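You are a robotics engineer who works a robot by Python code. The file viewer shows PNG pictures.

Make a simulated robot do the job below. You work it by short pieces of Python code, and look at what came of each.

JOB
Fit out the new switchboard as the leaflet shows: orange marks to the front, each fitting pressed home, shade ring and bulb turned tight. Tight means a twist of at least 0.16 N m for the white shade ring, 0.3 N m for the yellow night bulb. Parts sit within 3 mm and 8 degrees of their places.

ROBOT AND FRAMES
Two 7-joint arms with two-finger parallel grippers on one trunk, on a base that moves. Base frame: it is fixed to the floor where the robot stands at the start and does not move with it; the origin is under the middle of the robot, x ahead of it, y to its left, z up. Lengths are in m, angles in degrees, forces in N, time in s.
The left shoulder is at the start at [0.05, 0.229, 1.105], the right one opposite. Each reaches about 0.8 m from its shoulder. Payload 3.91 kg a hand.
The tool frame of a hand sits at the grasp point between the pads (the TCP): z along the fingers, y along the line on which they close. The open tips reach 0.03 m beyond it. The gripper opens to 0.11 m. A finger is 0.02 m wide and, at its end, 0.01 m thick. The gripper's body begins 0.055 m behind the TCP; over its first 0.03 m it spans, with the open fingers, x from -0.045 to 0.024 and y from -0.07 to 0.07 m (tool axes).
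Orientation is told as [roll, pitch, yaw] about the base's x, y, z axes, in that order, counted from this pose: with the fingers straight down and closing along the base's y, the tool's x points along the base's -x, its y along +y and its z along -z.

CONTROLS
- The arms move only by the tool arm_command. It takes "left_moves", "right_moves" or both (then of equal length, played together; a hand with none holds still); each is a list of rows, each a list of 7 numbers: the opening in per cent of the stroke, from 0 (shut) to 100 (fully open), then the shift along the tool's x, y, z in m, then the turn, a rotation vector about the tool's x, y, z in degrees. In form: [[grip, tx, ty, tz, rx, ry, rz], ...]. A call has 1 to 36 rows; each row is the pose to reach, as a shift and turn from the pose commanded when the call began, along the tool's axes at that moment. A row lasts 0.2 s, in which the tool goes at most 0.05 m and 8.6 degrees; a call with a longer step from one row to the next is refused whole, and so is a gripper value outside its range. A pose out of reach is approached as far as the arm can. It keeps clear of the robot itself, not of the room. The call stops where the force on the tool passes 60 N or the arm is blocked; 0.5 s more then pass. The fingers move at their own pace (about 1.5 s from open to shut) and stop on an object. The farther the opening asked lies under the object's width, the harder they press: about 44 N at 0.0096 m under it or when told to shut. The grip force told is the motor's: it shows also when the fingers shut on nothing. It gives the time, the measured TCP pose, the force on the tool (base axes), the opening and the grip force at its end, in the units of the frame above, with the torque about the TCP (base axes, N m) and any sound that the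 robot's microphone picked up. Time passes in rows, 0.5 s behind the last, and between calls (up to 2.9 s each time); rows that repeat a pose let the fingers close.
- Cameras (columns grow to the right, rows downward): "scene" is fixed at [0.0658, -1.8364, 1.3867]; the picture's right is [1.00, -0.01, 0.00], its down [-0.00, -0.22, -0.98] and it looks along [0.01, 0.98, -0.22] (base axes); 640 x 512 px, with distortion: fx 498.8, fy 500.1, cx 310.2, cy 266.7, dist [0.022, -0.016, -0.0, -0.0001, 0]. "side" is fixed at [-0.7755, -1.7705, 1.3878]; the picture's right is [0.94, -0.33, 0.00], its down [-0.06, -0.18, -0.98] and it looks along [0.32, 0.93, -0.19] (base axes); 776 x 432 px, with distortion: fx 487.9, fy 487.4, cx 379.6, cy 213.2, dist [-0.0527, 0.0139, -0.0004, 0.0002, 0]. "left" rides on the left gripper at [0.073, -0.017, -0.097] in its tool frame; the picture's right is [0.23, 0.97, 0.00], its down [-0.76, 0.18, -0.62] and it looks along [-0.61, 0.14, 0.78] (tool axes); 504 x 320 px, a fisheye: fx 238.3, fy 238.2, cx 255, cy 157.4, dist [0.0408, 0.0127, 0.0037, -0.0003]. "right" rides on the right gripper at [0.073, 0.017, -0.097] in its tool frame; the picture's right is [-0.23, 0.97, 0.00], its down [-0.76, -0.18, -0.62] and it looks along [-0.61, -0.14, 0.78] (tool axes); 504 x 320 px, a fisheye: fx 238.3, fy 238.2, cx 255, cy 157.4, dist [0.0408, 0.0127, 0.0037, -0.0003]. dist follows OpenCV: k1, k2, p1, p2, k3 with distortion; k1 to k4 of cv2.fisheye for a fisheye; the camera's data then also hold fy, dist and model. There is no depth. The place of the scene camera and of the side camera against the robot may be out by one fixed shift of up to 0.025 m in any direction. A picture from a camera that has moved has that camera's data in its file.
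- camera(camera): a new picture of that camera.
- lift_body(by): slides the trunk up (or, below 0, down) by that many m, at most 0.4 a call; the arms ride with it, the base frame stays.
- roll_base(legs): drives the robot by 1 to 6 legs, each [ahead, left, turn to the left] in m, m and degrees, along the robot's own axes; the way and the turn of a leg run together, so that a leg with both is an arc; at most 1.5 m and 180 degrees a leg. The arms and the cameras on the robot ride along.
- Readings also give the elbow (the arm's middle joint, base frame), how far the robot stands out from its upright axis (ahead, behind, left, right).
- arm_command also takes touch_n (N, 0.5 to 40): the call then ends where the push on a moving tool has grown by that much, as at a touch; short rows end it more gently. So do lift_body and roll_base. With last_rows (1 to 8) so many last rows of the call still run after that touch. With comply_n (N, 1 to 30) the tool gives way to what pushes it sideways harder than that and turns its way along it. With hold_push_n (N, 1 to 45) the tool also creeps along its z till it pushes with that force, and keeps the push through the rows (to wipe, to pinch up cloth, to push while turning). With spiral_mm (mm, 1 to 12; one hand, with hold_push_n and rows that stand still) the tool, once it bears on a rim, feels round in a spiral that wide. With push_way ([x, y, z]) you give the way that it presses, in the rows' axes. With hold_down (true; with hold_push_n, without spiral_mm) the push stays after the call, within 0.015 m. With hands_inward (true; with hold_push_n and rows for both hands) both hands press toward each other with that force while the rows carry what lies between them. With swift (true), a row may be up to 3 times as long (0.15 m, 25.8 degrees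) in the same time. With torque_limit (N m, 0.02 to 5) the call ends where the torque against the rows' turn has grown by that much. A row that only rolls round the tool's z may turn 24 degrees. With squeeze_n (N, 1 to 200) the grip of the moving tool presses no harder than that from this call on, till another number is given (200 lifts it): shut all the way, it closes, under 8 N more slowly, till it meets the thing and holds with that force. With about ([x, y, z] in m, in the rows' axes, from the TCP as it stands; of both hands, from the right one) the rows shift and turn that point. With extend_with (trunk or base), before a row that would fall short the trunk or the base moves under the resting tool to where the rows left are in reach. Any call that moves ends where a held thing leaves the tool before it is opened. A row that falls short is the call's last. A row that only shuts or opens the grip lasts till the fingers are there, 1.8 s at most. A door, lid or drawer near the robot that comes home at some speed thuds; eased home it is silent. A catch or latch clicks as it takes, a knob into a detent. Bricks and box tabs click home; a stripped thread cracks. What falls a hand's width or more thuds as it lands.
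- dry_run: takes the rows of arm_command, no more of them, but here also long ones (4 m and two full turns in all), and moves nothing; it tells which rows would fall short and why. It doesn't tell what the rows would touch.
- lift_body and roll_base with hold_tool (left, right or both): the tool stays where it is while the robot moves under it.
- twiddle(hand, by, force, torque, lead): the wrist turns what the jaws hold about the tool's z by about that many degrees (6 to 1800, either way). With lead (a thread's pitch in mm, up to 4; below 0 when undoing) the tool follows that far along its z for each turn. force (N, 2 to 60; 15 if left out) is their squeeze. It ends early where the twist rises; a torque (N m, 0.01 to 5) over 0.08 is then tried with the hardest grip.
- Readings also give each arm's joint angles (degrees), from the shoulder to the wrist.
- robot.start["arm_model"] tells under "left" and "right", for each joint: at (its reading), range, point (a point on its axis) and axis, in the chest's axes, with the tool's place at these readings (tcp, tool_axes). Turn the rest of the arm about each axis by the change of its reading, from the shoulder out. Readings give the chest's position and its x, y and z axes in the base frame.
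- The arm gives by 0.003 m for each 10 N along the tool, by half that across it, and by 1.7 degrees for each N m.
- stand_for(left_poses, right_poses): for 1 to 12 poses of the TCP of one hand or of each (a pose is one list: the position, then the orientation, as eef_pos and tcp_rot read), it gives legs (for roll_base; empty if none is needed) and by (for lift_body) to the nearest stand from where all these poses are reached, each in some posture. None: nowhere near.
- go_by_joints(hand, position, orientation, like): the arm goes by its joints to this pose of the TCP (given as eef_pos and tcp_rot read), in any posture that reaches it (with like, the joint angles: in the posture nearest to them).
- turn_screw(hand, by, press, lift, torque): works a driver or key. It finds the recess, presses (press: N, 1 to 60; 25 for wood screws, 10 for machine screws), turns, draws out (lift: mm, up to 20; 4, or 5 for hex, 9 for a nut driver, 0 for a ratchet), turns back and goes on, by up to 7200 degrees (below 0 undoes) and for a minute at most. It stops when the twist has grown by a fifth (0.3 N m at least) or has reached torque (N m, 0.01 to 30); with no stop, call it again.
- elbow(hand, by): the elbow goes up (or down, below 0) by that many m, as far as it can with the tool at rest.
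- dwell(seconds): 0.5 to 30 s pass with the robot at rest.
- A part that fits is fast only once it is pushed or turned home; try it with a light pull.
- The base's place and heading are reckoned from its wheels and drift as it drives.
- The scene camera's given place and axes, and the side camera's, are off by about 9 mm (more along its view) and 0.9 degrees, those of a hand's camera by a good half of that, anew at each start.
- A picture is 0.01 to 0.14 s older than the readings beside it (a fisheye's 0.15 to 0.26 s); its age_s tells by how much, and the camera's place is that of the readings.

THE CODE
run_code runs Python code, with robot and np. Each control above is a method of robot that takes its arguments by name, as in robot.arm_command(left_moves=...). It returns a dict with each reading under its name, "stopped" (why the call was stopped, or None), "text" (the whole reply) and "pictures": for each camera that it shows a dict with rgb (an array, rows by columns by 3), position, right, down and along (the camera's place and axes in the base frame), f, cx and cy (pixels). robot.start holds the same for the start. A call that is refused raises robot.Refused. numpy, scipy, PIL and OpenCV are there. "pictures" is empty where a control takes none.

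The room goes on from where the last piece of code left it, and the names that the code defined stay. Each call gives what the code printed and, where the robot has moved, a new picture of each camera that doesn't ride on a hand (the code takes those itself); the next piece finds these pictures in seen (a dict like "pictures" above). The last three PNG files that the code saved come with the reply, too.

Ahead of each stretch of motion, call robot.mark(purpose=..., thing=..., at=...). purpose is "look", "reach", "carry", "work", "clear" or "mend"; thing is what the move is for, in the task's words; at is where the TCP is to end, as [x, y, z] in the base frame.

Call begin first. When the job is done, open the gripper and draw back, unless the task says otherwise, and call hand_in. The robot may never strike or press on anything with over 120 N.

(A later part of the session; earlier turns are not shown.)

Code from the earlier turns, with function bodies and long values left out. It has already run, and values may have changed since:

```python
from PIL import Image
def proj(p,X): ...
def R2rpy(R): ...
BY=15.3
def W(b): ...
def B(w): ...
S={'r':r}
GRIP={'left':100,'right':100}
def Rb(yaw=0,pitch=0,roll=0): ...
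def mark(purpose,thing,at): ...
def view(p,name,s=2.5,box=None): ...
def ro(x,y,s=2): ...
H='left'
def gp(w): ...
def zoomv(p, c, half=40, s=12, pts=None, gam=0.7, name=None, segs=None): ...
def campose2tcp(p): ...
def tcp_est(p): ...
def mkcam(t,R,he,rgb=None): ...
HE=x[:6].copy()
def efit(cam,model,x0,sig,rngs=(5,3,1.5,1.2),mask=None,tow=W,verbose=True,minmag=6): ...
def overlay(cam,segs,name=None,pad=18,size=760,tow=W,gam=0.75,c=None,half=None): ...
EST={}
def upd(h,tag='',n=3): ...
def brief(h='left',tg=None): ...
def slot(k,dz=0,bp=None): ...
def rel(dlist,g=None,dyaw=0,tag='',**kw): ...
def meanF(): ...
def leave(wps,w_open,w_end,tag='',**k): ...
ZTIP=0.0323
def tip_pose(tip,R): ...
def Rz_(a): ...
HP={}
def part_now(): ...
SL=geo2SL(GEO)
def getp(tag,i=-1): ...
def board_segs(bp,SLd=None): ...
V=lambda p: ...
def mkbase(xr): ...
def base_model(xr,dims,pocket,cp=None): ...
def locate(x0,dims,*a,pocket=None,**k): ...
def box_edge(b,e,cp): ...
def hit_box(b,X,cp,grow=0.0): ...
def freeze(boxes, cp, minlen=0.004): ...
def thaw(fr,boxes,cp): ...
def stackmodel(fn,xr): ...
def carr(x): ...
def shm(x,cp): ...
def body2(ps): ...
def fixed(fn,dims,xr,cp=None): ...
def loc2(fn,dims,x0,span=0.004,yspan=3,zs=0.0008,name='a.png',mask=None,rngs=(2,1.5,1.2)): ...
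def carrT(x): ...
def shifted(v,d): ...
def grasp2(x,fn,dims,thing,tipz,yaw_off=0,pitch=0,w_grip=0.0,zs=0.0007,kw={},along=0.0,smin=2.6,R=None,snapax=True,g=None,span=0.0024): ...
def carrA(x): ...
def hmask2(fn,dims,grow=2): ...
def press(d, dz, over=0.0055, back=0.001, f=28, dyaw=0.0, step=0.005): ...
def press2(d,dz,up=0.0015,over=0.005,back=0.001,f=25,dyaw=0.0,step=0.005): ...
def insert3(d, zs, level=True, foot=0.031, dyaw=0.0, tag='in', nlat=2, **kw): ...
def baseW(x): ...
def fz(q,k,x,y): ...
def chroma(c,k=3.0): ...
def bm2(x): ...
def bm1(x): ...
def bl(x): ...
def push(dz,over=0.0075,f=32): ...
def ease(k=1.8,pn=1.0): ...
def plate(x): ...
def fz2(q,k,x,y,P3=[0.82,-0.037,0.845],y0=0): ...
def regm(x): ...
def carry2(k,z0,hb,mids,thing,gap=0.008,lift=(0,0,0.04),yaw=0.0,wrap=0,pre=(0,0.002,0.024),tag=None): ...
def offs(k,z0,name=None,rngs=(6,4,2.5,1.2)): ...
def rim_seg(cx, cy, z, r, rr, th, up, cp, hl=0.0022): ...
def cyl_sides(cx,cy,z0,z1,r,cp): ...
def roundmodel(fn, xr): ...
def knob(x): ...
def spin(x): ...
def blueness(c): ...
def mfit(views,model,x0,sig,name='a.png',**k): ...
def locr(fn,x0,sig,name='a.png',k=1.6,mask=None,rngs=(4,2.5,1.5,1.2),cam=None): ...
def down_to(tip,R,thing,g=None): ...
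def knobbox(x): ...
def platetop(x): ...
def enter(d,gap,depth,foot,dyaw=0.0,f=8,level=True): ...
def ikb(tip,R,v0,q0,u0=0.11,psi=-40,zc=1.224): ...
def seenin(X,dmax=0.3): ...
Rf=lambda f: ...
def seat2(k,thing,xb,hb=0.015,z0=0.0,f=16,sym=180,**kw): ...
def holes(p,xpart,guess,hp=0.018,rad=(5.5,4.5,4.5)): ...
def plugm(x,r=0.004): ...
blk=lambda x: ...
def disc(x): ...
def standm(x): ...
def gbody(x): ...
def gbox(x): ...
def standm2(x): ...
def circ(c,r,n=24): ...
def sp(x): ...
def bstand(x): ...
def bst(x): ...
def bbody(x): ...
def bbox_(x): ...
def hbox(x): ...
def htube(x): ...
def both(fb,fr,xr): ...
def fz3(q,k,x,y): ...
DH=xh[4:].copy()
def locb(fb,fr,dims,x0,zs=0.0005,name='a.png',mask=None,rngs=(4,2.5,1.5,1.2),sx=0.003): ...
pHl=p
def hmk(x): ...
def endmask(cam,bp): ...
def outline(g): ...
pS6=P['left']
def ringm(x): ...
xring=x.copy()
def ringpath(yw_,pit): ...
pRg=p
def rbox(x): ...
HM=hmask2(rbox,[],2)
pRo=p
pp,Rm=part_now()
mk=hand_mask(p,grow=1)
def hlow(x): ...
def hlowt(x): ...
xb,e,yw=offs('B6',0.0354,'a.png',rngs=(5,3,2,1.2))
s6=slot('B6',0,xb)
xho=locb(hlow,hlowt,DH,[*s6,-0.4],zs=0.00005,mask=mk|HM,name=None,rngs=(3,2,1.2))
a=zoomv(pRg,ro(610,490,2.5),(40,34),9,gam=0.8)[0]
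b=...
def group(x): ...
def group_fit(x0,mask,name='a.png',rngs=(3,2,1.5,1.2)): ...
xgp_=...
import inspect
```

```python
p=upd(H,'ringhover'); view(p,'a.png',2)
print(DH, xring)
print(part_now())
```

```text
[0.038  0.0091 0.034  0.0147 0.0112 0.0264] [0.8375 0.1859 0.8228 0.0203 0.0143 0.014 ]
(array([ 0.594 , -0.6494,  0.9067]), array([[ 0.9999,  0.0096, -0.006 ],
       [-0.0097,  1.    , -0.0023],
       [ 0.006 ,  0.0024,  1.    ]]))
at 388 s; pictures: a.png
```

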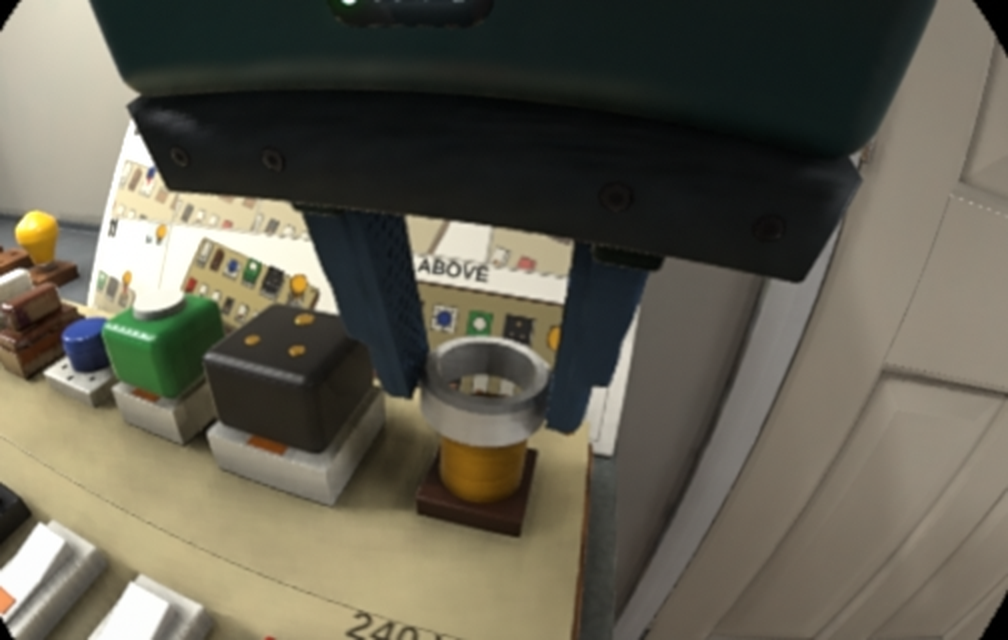

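```python
m,_=zoomv(p,(504-243,320-215),half=(60,60),s=8,name='a.png')
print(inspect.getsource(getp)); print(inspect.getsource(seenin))
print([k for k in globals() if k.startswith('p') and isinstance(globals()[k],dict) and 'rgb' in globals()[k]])
```

```text
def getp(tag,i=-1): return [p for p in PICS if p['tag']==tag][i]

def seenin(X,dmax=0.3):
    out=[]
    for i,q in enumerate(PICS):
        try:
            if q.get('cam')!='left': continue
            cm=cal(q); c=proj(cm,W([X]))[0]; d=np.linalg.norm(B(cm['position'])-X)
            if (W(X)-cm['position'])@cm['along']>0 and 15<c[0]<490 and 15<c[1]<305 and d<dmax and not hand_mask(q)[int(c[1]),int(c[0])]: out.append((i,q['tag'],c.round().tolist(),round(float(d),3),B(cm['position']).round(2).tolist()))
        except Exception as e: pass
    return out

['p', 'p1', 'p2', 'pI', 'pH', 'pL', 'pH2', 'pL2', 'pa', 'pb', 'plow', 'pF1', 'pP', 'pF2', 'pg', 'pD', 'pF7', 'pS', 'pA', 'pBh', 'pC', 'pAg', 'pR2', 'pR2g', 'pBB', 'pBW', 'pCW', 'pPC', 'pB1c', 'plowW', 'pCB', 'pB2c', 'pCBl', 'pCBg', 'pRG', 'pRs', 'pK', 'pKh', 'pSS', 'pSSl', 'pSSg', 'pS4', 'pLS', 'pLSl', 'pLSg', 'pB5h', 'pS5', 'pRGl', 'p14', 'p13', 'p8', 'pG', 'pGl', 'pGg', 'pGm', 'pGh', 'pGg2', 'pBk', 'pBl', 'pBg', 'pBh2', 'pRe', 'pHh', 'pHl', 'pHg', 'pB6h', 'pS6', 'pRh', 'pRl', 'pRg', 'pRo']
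at 388 s; pictures: a.png
```

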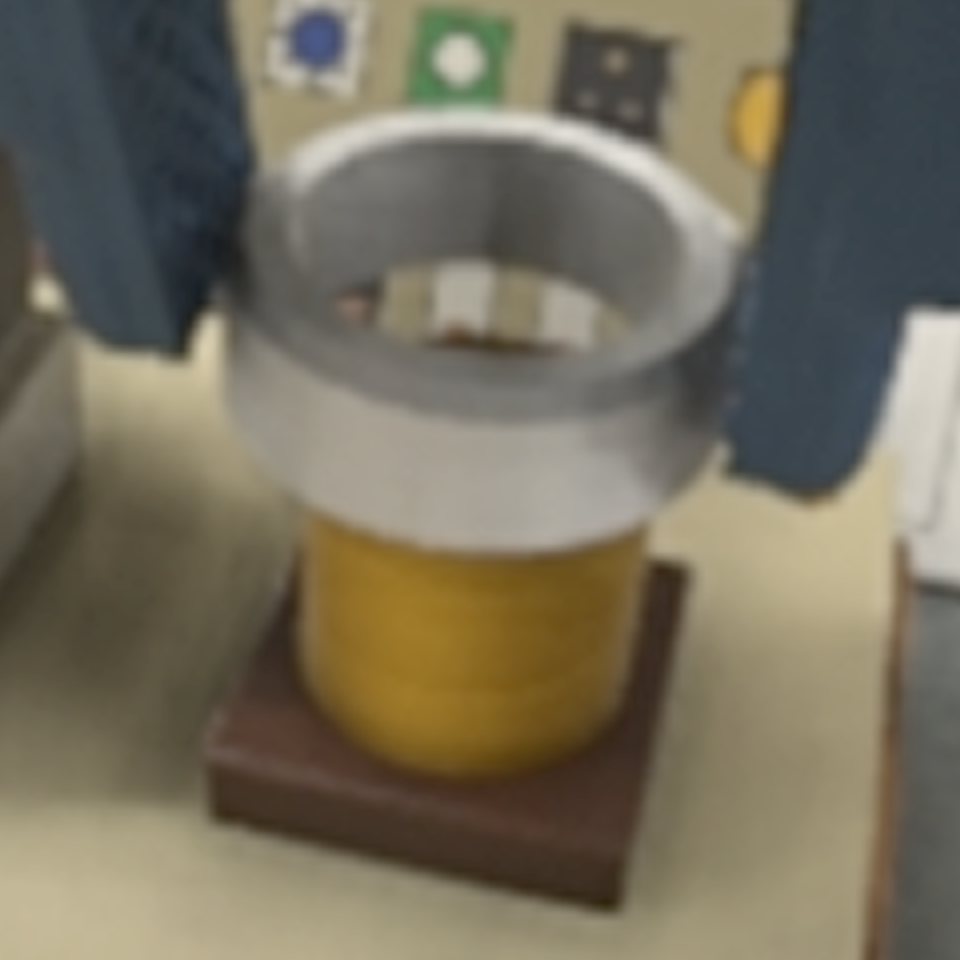

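```python
view(pHl,'a.png',2); view(pS6,'b.png',2); view(pRo,'c.png',2)
```

```text
at 388 s; pictures: a.png, b.png, c.png
```

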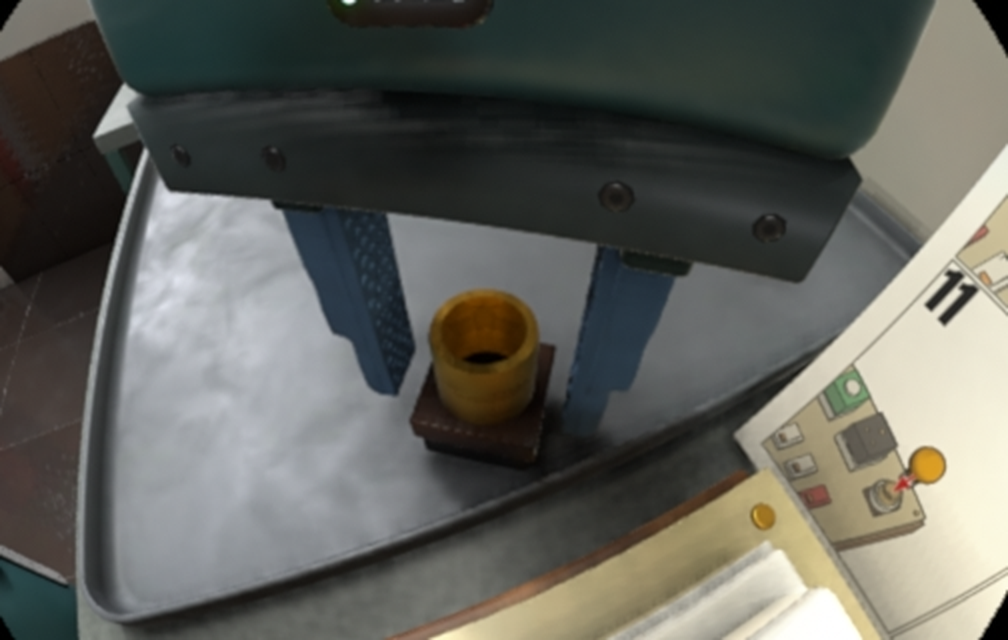

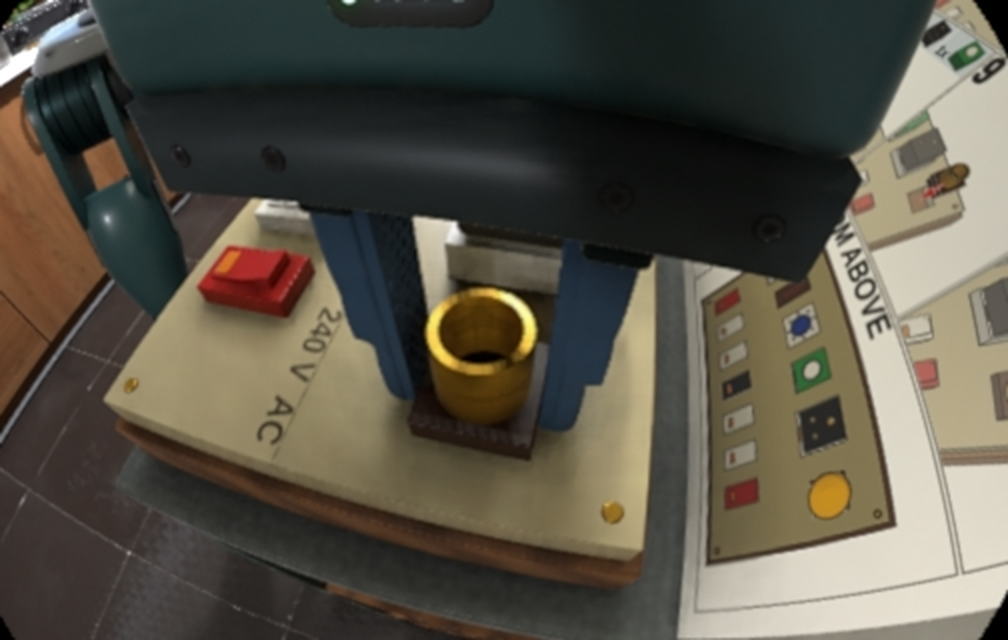

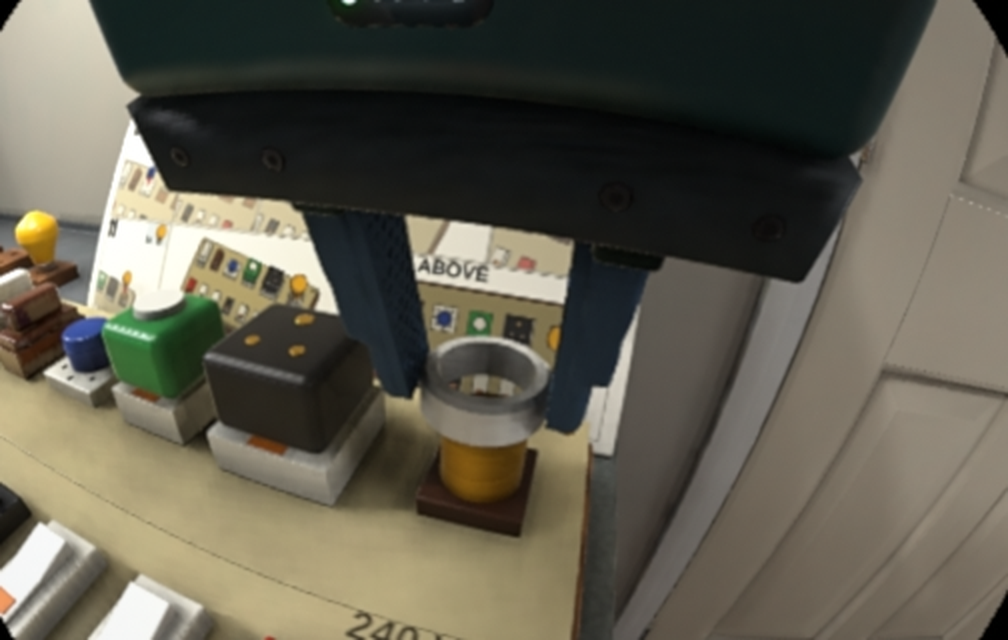

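```python
t0=B(EST[H][0])
mark('carry','white shade ring',W([t0[0],t0[1]-0.001,t0[2]-0.012]))
zs=[-0.001,-0.0025,-0.004]+list(np.arange(-0.006,-0.0261,-0.002))
p=insert3((0.0002,-0.001),zs,foot=0.0,touch_n=5)
print(S['r']['stopped']); print(part_now()); print(meanF() if False else '')
zoomv(p,(504-243,320-215),half=(70,70),s=7,name='a.png');
```

```text
t=391.6 uvz [ 0.5787 -0.6523  0.9185] rpy [ -0.  -23.4  -0.8] F [-0.3 -3.1 -0.3] T [-0.1   0.01 -0.02] w 0.0406 g 43.3 q [73, 3, -86, 60, -130, 87, -82] zc 1.2215 
   >> left joints allow a turn about the tool's z of: [90.0, -270.0]
   >> stopped in row 14 (left hand): the force on the tool changed by as much as was asked; the commanded pose now lies on the row's line, as far along as the tool got
stopped in row 14 (left hand): the force on the tool changed by as much as was asked; the commanded pose now lies on the row's line, as far along as the tool got
(array([ 0.5924, -0.6523,  0.883 ]), array([[ 0.9999,  0.0133,  0.0011],
       [-0.0133,  0.9999,  0.0001],
       [-0.0011, -0.0001,  1.    ]]))
at 392 s; pictures: scene, side, a.png
```

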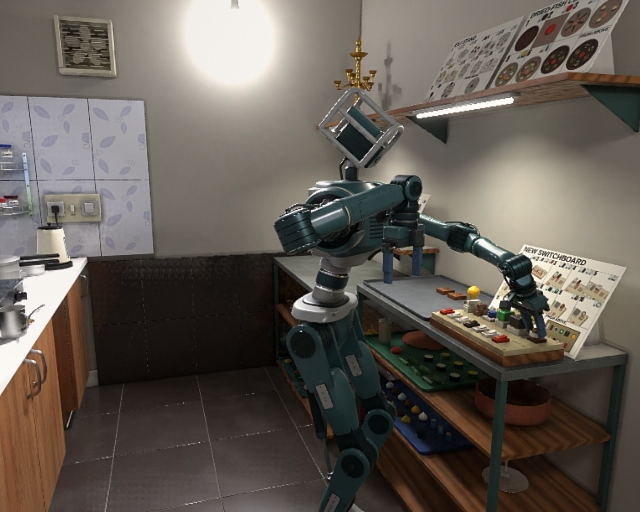

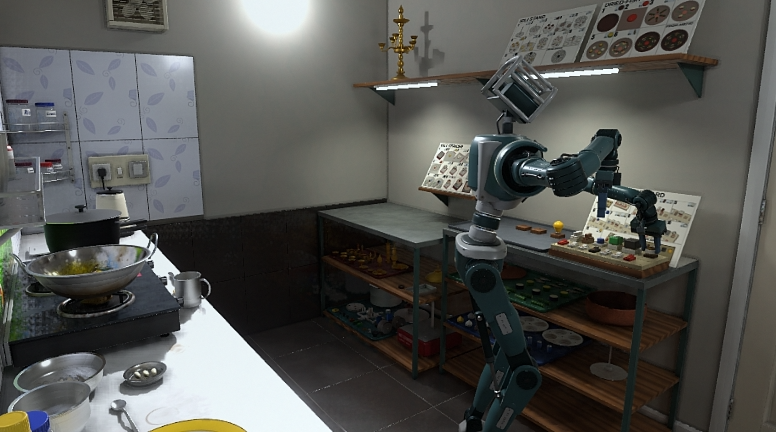

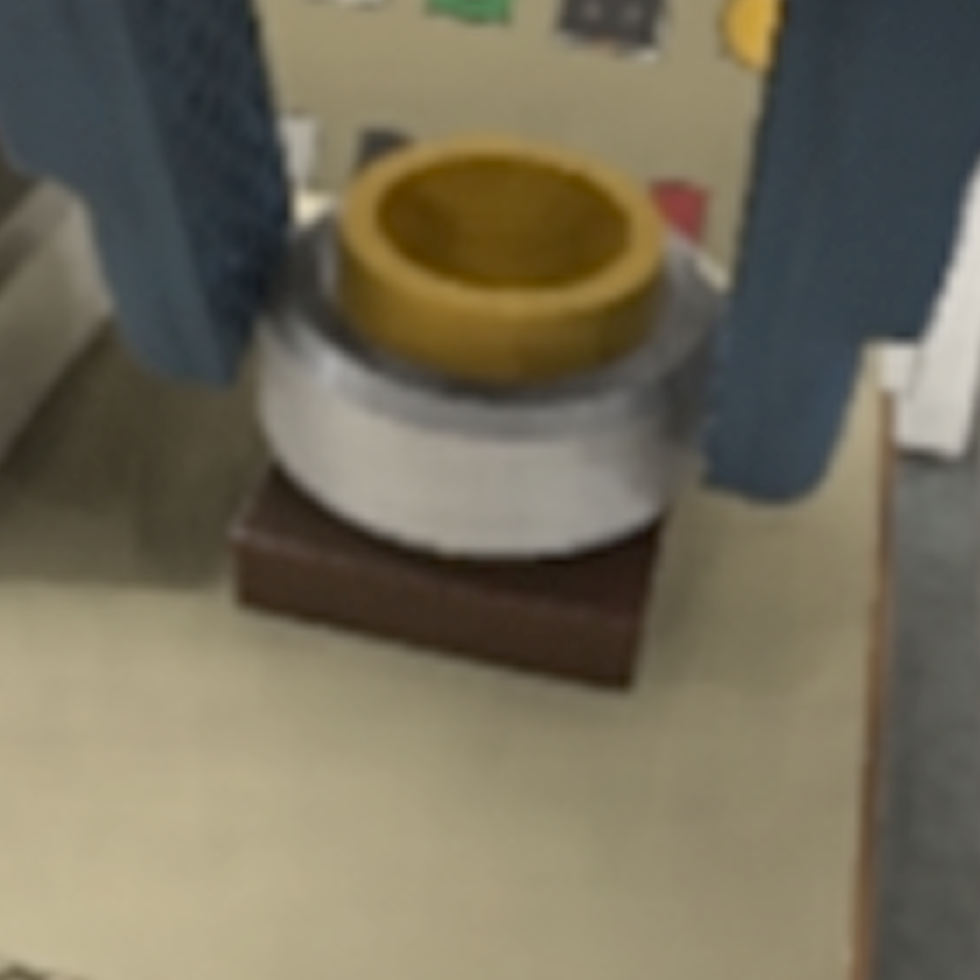

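```python
pRon=p
print(S['r']['text'])
view(p,'a.png',2)
```

```text
t: 391.6
left_eef_pos: [0.7307, -0.4763, 0.9178]
left_tcp_rot: [0.0, -23.4, 14.6]
left_force: [0.5, -3.1, -0.3]
left_ft_torque: [-0.1, -0.02, -0.02]
left_gripper_width: 0.0406
left_grip_force: 43.3
left_joint angles: [72.6, 3.0, -85.9, 59.9, -129.9, 87.0, -81.7]
left_elbow: [0.5968, -0.1992, 1.1296]
right_eef_pos: [0.3026, -0.6547, 1.1285]
right_tcp_rot: [0.0, -0.3, -46.2]
right_force: [-0.7, 0.5, 0.6]
right_ft_torque: [-0.01, -0.03, -0.01]
right_gripper_width: 0.1096
right_grip_force: 0.1
right_joint angles: [102.8, 85.7, -78.5, 139.2, -70.8, 104.7, -102.5]
right_elbow: [0.0464, -0.7881, 1.2341]
left joints allow a turn about the tool's z of: [90.0, -270.0]
trunk travel left (down, up): [-0.442, 0.061]
robot x, y, heading: [0.1841, -0.2605, -24.7]
stands out: [0.618, 0.295, 0.295, 0.599]
chest position: [0.1877, -0.2624, 1.2215]
chest axes: [[0.9092, -0.4163, -0.0001], [0.4163, 0.9092, 0.0002], [0.0, -0.0002, 1.0]]
stops so far: 1
stopped in row 14 (left hand): the force on the tool changed by as much as was asked; the commanded pose now lies on the row's line, as far along as the tool got
at 392 s; pictures: a.png
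```

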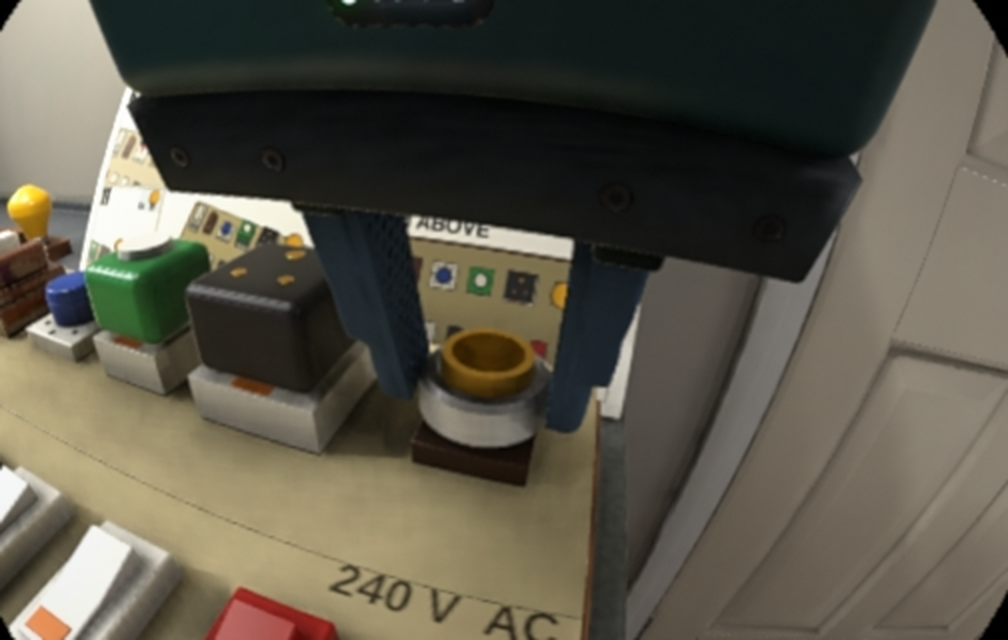

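```python
def ringhold(x):
    # x: holder u,v,z,yaw, ring du,dv, ring bottom above holder's underside
    cx,cy,z,yaw,du,dv,dz=x
    L,hp,l,ro_,ri,ht=DH
    rr=[('rim',cx,cy,z+hp+ht,ro_,0.0008,1,'f'),('rim',cx,cy,z+hp+ht,ri,0.0,1,'a'),
        ('rim',cx+du,cy+dv,z+dz,0.0203,0.001,-1,'n'),('side',cx+du,cy+dv,z+dz+0.001,z+dz+0.013,0.0203)]
    return rr
def platem(x):
    cx,cy,z,yaw,du,dv,dz=x
    return [(cx,cy,z,z+DH[1],DH[0],DH[0],yaw,0.0,'a'),(cx+du,cy+dv,z+dz,z+dz+0.014,0.038,0.038,yaw,0,'x'),(cx+du,cy+dv,z+dz,z+dz+0.014,0.038,0.038,yaw+45,0,'x')]
x0=np.array([0.5925,-0.652,0.8675,-0.36,0,0,0.0155])
cam=S['cam']; cp=B(cam['position']); mm=both(platem,ringhold,x0)
x=efit(cam,lambda x:mm(x,cp),x0,[0.003,0.003,0.003,1,0.0004,0.0004,0.003],mask=S['mask'],rngs=(5,3,2,1.5,1.2))
overlay(cam,mm(x,cp),'a.png',pad=14,size=900); print(x)
xg=group_fit([0.5925,-0.652,0.8675,-0.36],S['mask'],name='b.png')
```

```text
fit [ 0.5937 -0.6522  0.8672 -0.9493 -0.0002  0.0002  0.0147] n 167 rms 0.27 per edge 
[ 0.5937 -0.6522  0.8672 -0.9493 -0.0002  0.0002  0.0147]
fit [ 0.5934 -0.6518  0.8676 -0.2288] n 324 rms 0.53 per edge
at 392 s; pictures: a.png, b.png
```

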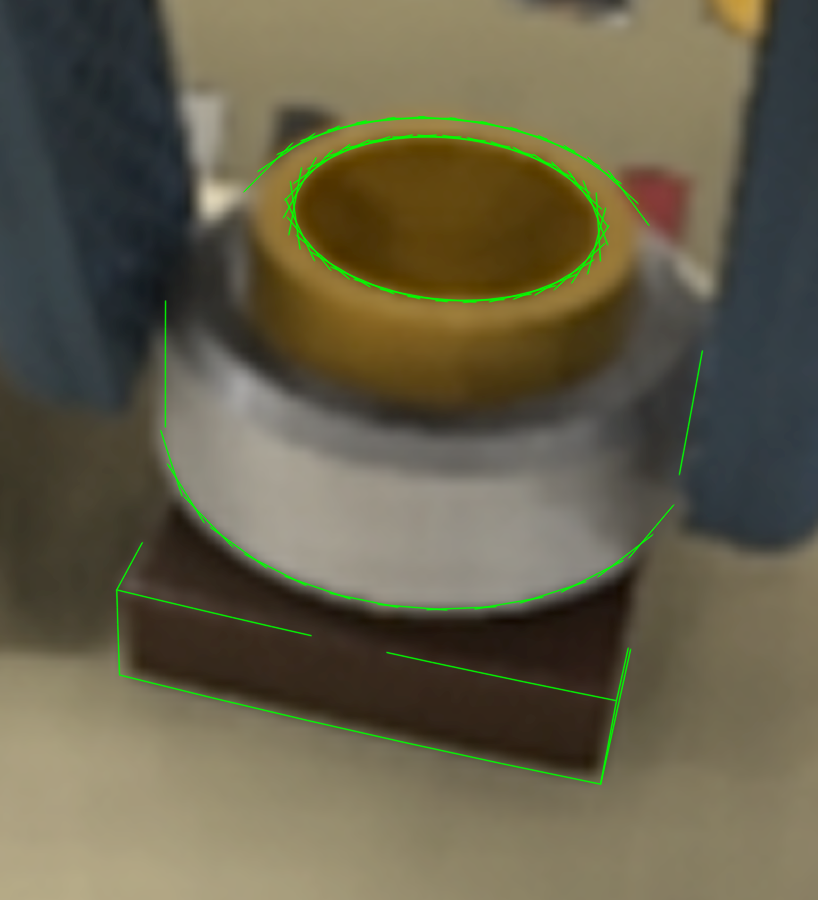

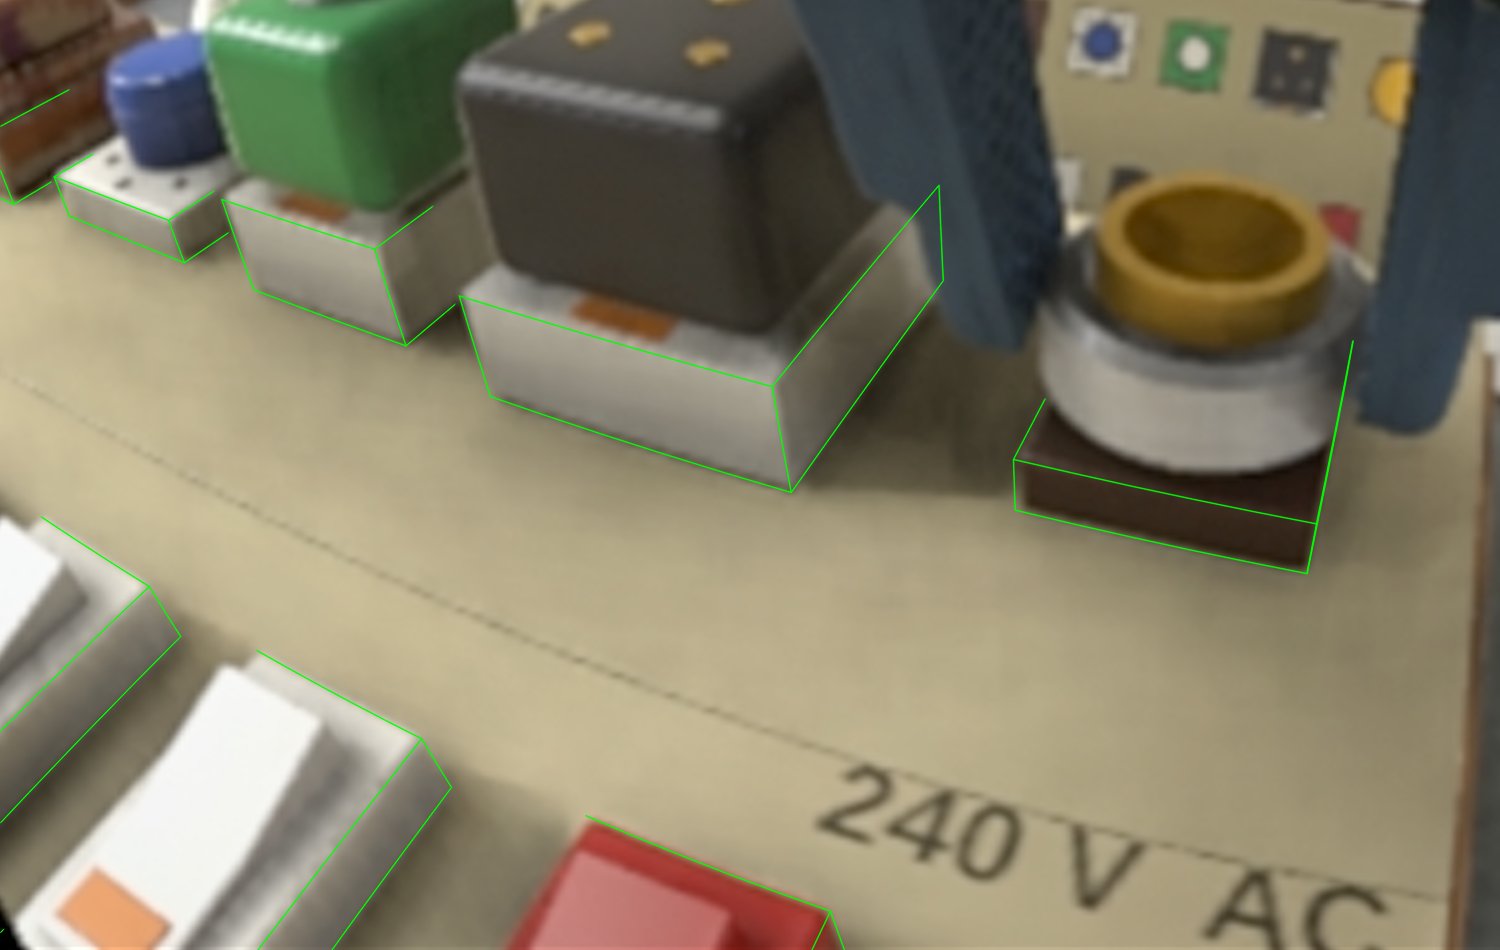

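```python
# finger outline from the picture: intersect rays with the finger's camera-side face (tool x=+0.01)
c0=mkcam(np.zeros(3),np.eye(3),HE)
def unproj_tool(px,xpl=0.01):
    from scipy.optimize import least_squares as ls
    s=ls(lambda a:proj(c0,np.array([[xpl,a[0],a[1]]]))[0]-px,[0,0]); return s.x
for nm,(X,Y) in dict(tip_out=(583,428),step=(610,386),top_out=(645,268),top_in=(578,243),tip_in=(548,428)).items():
    print(nm,(unproj_tool(np.array([503-X/2+0.25,319-Y/2+0.25]))*1000).round(1))
```

```text
tip_out [-31.6  24.9]
step [-34.6   0.4]
top_out [-33.5 -39.8]
top_in [-20.8 -42.9]
tip_in [-21.8  29. ]
at 392 s; pictures: none, as the robot has not moved
```

```python
t0,R0n=EST[H]; tip0=B(t0+R0n@[0,0,ZTIP]); print(tip0)
tipE=np.array([0.5930,-0.6512,0.8872])
wps=[]
for f,fy in ((0.3,0.08),(0.6,0.35),(0.85,0.68),(1,1)):
    tp=tip0+(tipE-tip0)*f+[0,0,0.002*np.sin(np.pi*f)]
    wps.append(tip_pose(tp,Rb(-0.8+90.8*fy,-23.4*(1-f))))
mark('reach','white shade ring',wps[-1][0])
p=leave(wps,0.0486,0.0486,tag='ring up'); pRu=p
view(p,'a.png',2)
```

```text
[ 0.5916 -0.6525  0.8888]
t=395.6 uvz [ 0.5937 -0.6489  0.9198] rpy [-0.  -0.1 90.6] F [-1.1  0.  -0.1] T [ 0.01 -0.01  0.02] w 0.0483 g 0.2 q [70, 0, -68, 42, -119, 89, -12] zc 1.2216 ('err', [0.7, 2.3, 0.3])
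   >> left joints allow a turn about the tool's z of: [160.0, -190.0]
at 396 s; pictures: scene, side, a.png
```

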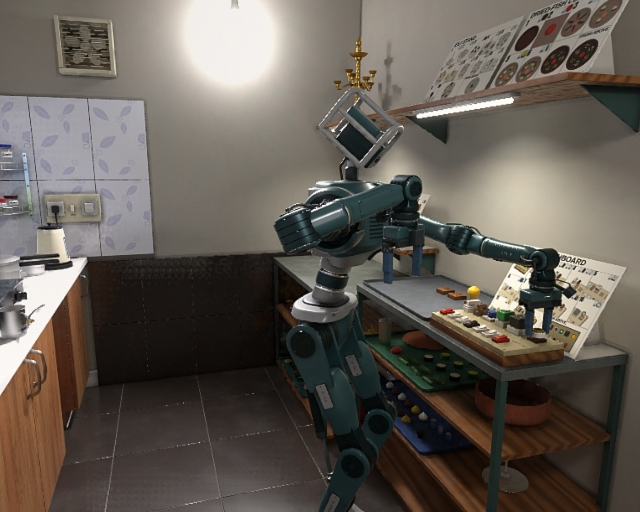

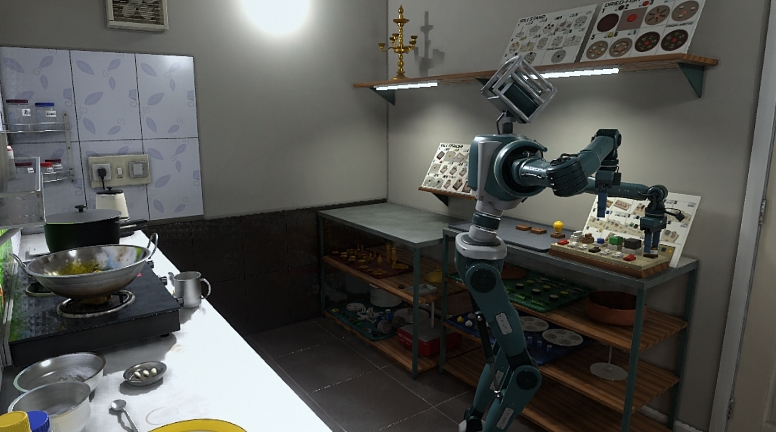

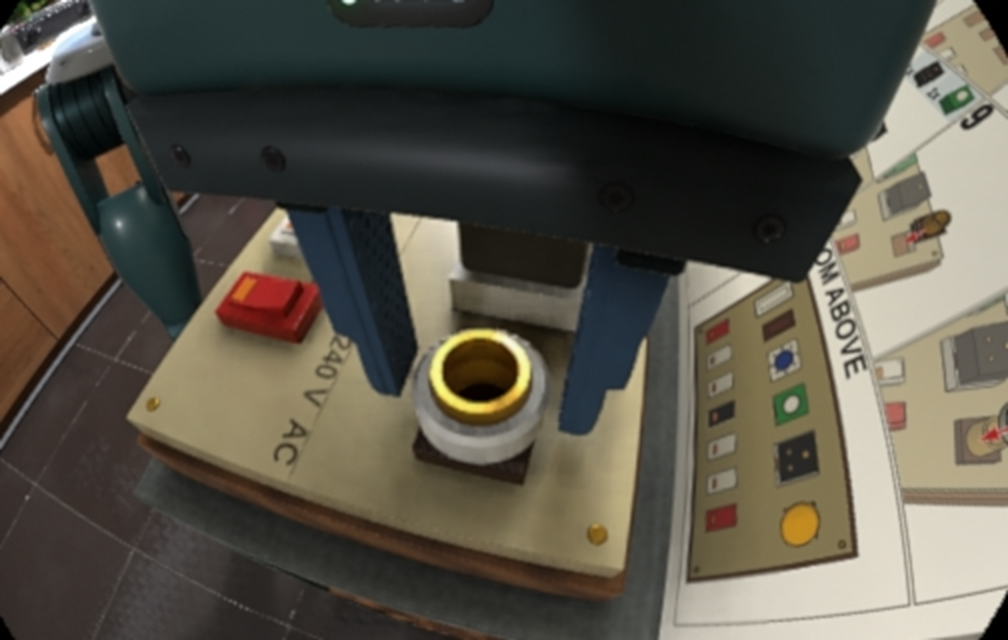

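```python
def ringhold(x):
    cx,cy,z,yaw,du,dv,dz=x
    L,hp,l,ro_,ri,ht=DH
    return [('rim',cx,cy,z+hp+ht,ro_,0.0008,1,'f'),('rim',cx,cy,z+hp+ht,ri,0.0,1,'a'),
        ('rim',cx+du,cy+dv,z+dz,0.0203,0.001,-1,'n'),('rim',cx+du,cy+dv,z+dz+0.014,0.0203,0.0015,1,'s'),('side',cx+du,cy+dv,z+dz+0.001,z+dz+0.013,0.0203)]
def ringfit(x0,name='a.png',sz=0.003):
    cam=S['cam']; cp=B(cam['position']); x0=np.array(x0,float); mm=both(platem,ringhold,x0)
    x=efit(cam,lambda x:mm(x,cp),x0,[0.003,0.003,sz,1,0.0003,0.0003,0.003],mask=S['mask'],rngs=(5,3,2,1.5,1.2))
    overlay(cam,mm(x,cp),name,pad=14,size=800)
    t,R=EST[H]; c=W([x[0],x[1],x[2]+x[6]+0.007]); print('ring centre in tool (mm)',(R.T@(c-t)*1000).round(2),'gap under ring',round((x[6]-DH[1])*1000,2),'tip over plate',round((B(t+R@[0,0,ZTIP])[2]-x[2]-DH[1])*1000,2))
    return x
x=ringfit([0.5930,-0.6505,0.8675,-0.36,0,0,0.0147])
x2=ringfit([0.5930,-0.6505,0.8672,-0.36,0,0,0.0147],name=None,sz=0.0002)
# the holder as it lay in the hand when I pressed it home (same yaw): a reference for the picture's bias
print(B(tcp_est(pS6)[0]), B(tcp_est(pRu)[0]), B(pRu['tcp'][0]), B(campose2tcp(pRu)[0]))
xg=group_fit([0.5930,-0.6505,0.8675,-0.36],S['mask'],name=None)
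```

```text
fit [ 0.5931 -0.6507  0.8678 -0.8532  0.0001 -0.0011  0.0162] n 190 rms 0.39 per edge 
ring centre in tool (mm) [ 1.92  0.58 28.84] gap under ring 7.05 tip over plate 10.6
fit [ 0.5931 -0.6506  0.8676 -0.8048  0.0002 -0.0013  0.0166] n 191 rms 0.39 per edge 
ring centre in tool (mm) [ 1.8   0.61 28.57] gap under ring 7.52 tip over plate 10.8
[ 0.5928 -0.6506  0.9032] [ 0.5937 -0.6489  0.9198] [ 0.5938 -0.6494  0.9203] [ 0.5936 -0.6483  0.9193]
fit [ 0.593  -0.6503  0.8681 -0.0675] n 159 rms 0.51 per edge
at 396 s; pictures: a.png
```

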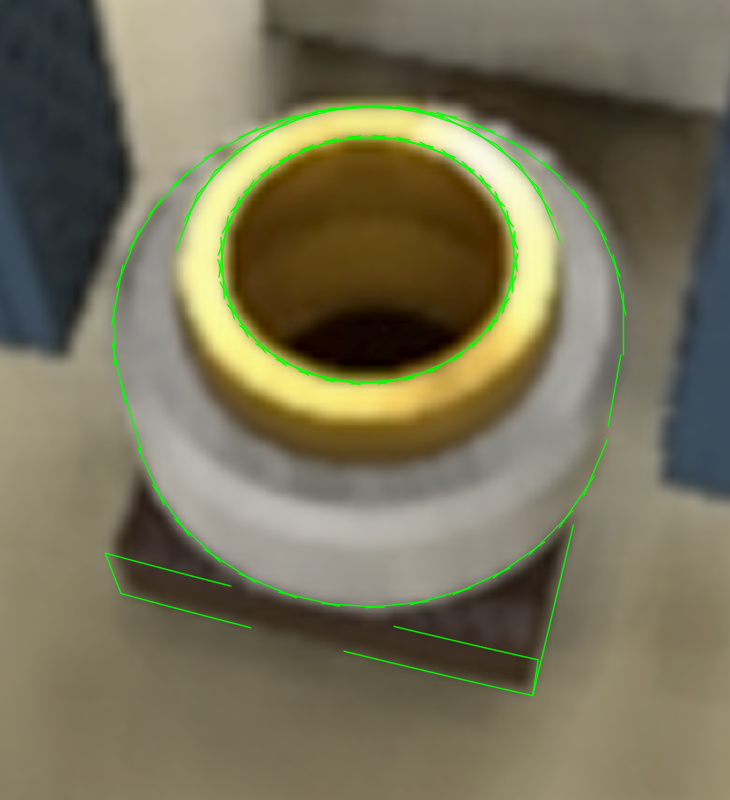

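```python
d=np.array([-0.0004,-0.0018,0.0])
mark('reach','white shade ring',EST[H][0]+W(d))
p=rel([d*0.6,d*0.95,d],g=gp(0.0486),tag='ring c')
x=ringfit([0.5930,-0.6505,0.8675,-0.36,0,0,0.015])
t,R=EST[H]; print('tube in tool',(R.T@(W([x[0],x[1],x[2]+0.022])-t)*1000).round(2)); print(R2rpy(R)-[0,0,BY])
```

```text
t=396.2 uvz [ 0.5946 -0.6514  0.9202] rpy [-0.  -0.2 90.5] F [-0.7  0.2  0.9] T [ 0.   -0.02  0.02] w 0.0483 g 0.0 q [71, 0, -68, 40, -119, 89, -12] zc 1.2216 
   >> left joints allow a turn about the tool's z of: [160.0, -190.0]
fit [ 0.5937 -0.6524  0.8682 -0.8748  0.0001 -0.0009  0.0158] n 186 rms 0.37 per edge 
ring centre in tool (mm) [ 1.01  0.87 29.24] gap under ring 6.65 tip over plate 10.59
tube in tool [ 1.01  0.87 30.  ]
[-0.0468 -0.1512 90.5362]
at 396 s; pictures: scene, side, a.png
```

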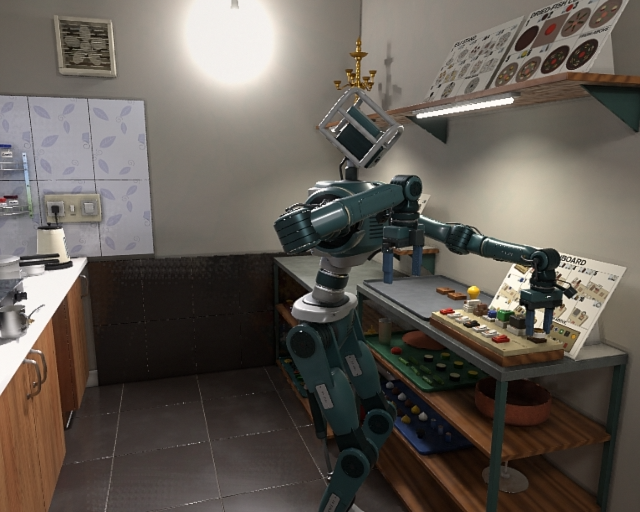

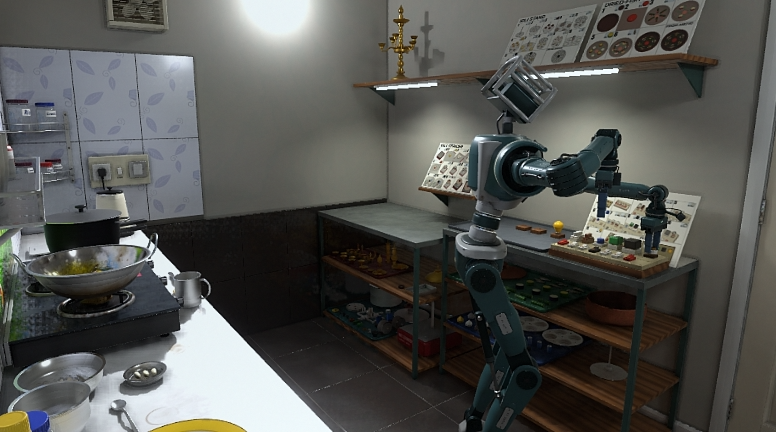

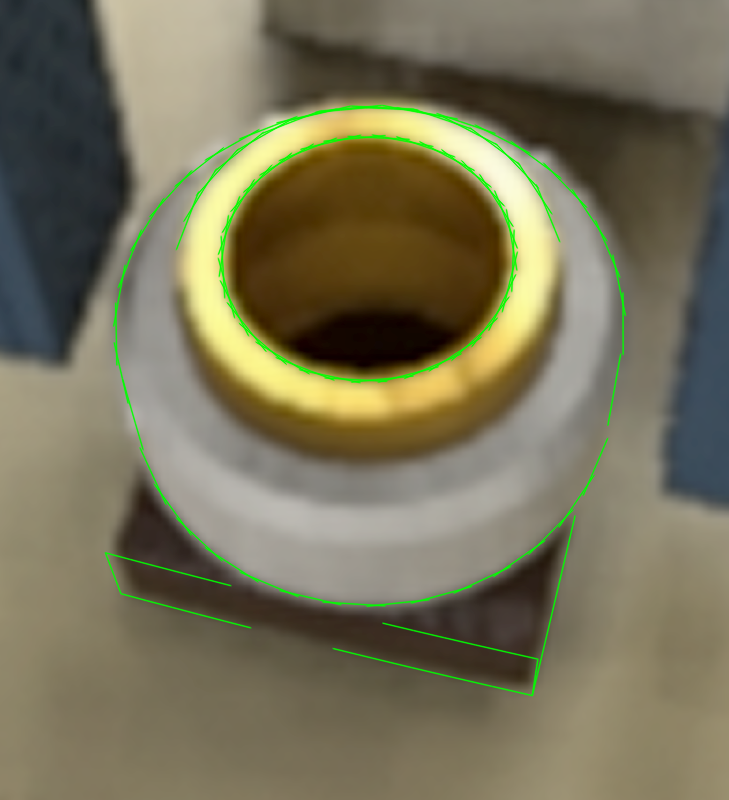

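```python
def tw(by,tag,**kw):
    r=robot.twiddle(hand=H,by=by,**kw); S['r']=r; GRIP[H]=gp(r['left_gripper_width']); p=upd(H,tag); brief(); return p
mark('work','white shade ring',EST[H][0]+np.array([0,0,-0.0025]))
p=tw(360,'ring t1',force=15,torque=0.22,lead=2.5); pRt1=p
print(S['r']['text'])
view(p,'b.png',2)
```

```text
t=424.9 uvz [ 0.594  -0.652   0.9174] rpy [ 0.3 -0.1 90. ] F [-0.1 -0.7 -0.1] T [-0.01  0.01  0.01] w 0.0632 g 0.1 q [75, 1, -81, 40, -106, 84, -11] zc 1.2216 
   >> fingers rolled: 360.0
   >> strokes: 4
t: 424.9
left_eef_pos: [0.745, -0.4729, 0.918]
left_tcp_rot: [0.3, -0.1, 105.3]
left_force: [0.1, -0.7, -0.1]
left_mean force: [0.08, 0.06, -0.23]
left_ft_torque: [-0.01, 0.01, 0.01]
left_gripper_width: 0.0632
left_grip_force: 0.1
left_joint angles: [75.1, 0.9, -81.4, 40.1, -105.7, 84.1, -11.1]
left_elbow: [0.593, -0.213, 1.142]
right_eef_pos: [0.3026, -0.6544, 1.1287]
right_tcp_rot: [0.0, -0.3, -46.0]
right_force: [0.2, -0.3, -0.6]
right_mean force: [-0.24, 0.13, 0.19]
right_ft_torque: [0.02, 0.01, -0.02]
right_gripper_width: 0.1096
right_grip_force: 0.1
right_joint angles: [102.8, 85.7, -78.5, 139.2, -70.8, 104.7, -102.5]
right_elbow: [0.0464, -0.7881, 1.2341]
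trunk travel left (down, up): [-0.442, 0.061]
robot x, y, heading: [0.1841, -0.2605, -24.7]
stands out: [0.68, 0.295, 0.295, 0.599]
chest position: [0.1876, -0.2622, 1.2216]
chest axes: [[0.9093, -0.4162, 0.0], [0.4162, 0.9093, 0.0], [0.0, 0.0, 1.0]]
stops so far: 1
fingers rolled: 360.0
strokes: 4
at 425 s; pictures: scene, side, b.png
```

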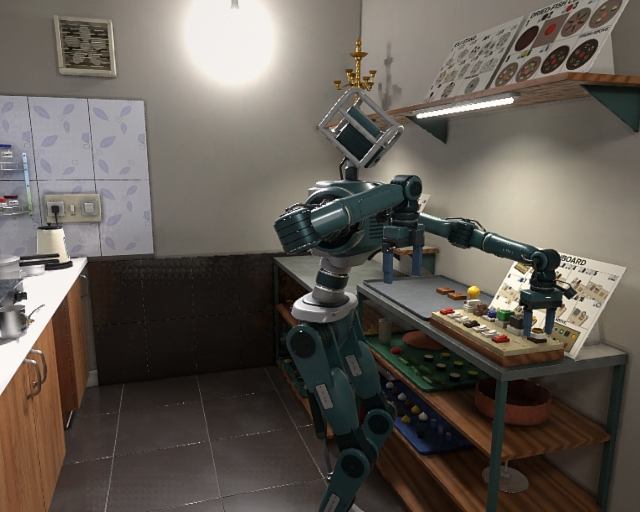

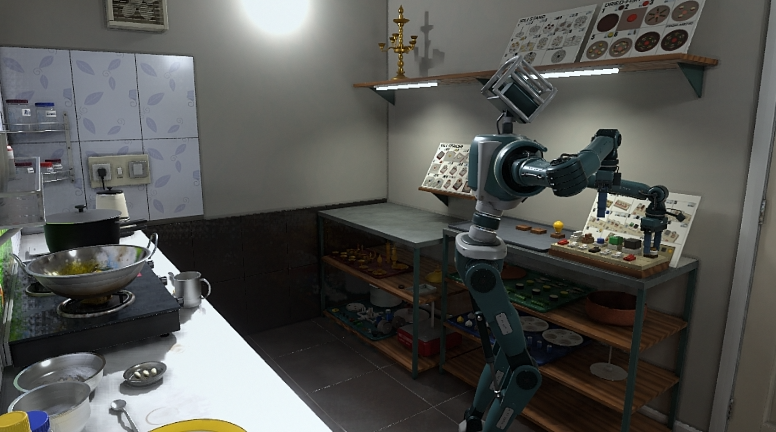

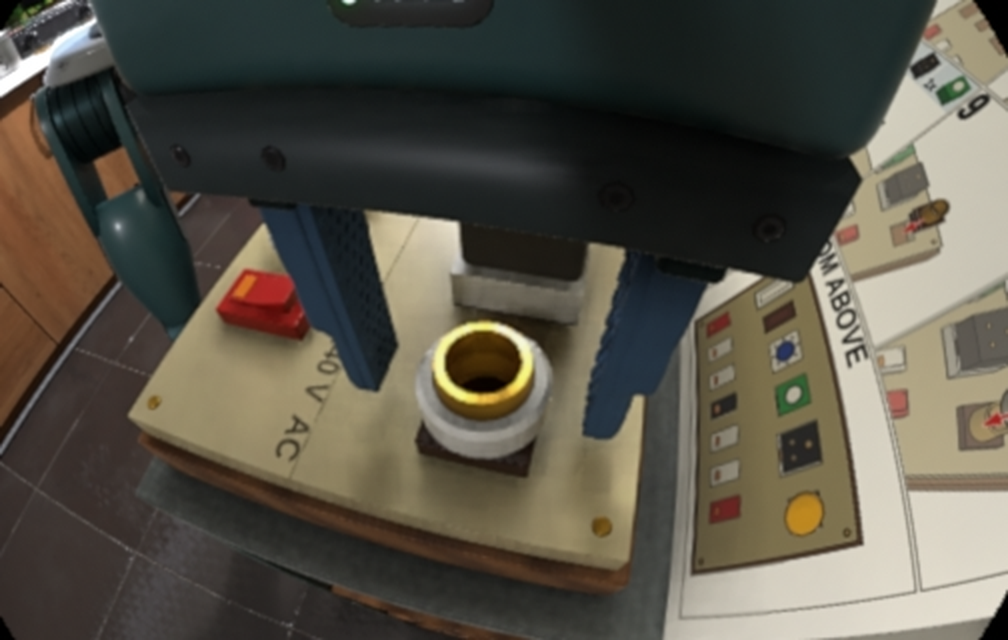

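```python
x=ringfit([0.5935,-0.652,0.8675,-0.36,0,0,0.014])
t,R=EST[H]; print('tube in tool',(R.T@(W([x[0],x[1],x[2]+0.022])-t)*1000).round(2))
a,_=zoomv(pRu,(504-241,320-200),half=(45,55),s=7); b,_=zoomv(pRt1,(504-242,320-196),half=(45,55),s=7)
Image.fromarray(np.hstack([a,b])).save('b.png')
```

```text
fit [ 0.5937 -0.6519  0.867  -0.8456  0.0003 -0.0014  0.0156] n 192 rms 0.33 per edge 
ring centre in tool (mm) [ 0.    0.11 27.77] gap under ring 6.49 tip over plate 8.96
tube in tool [ 0.    0.11 28.37]
at 425 s; pictures: a.png, b.png
```

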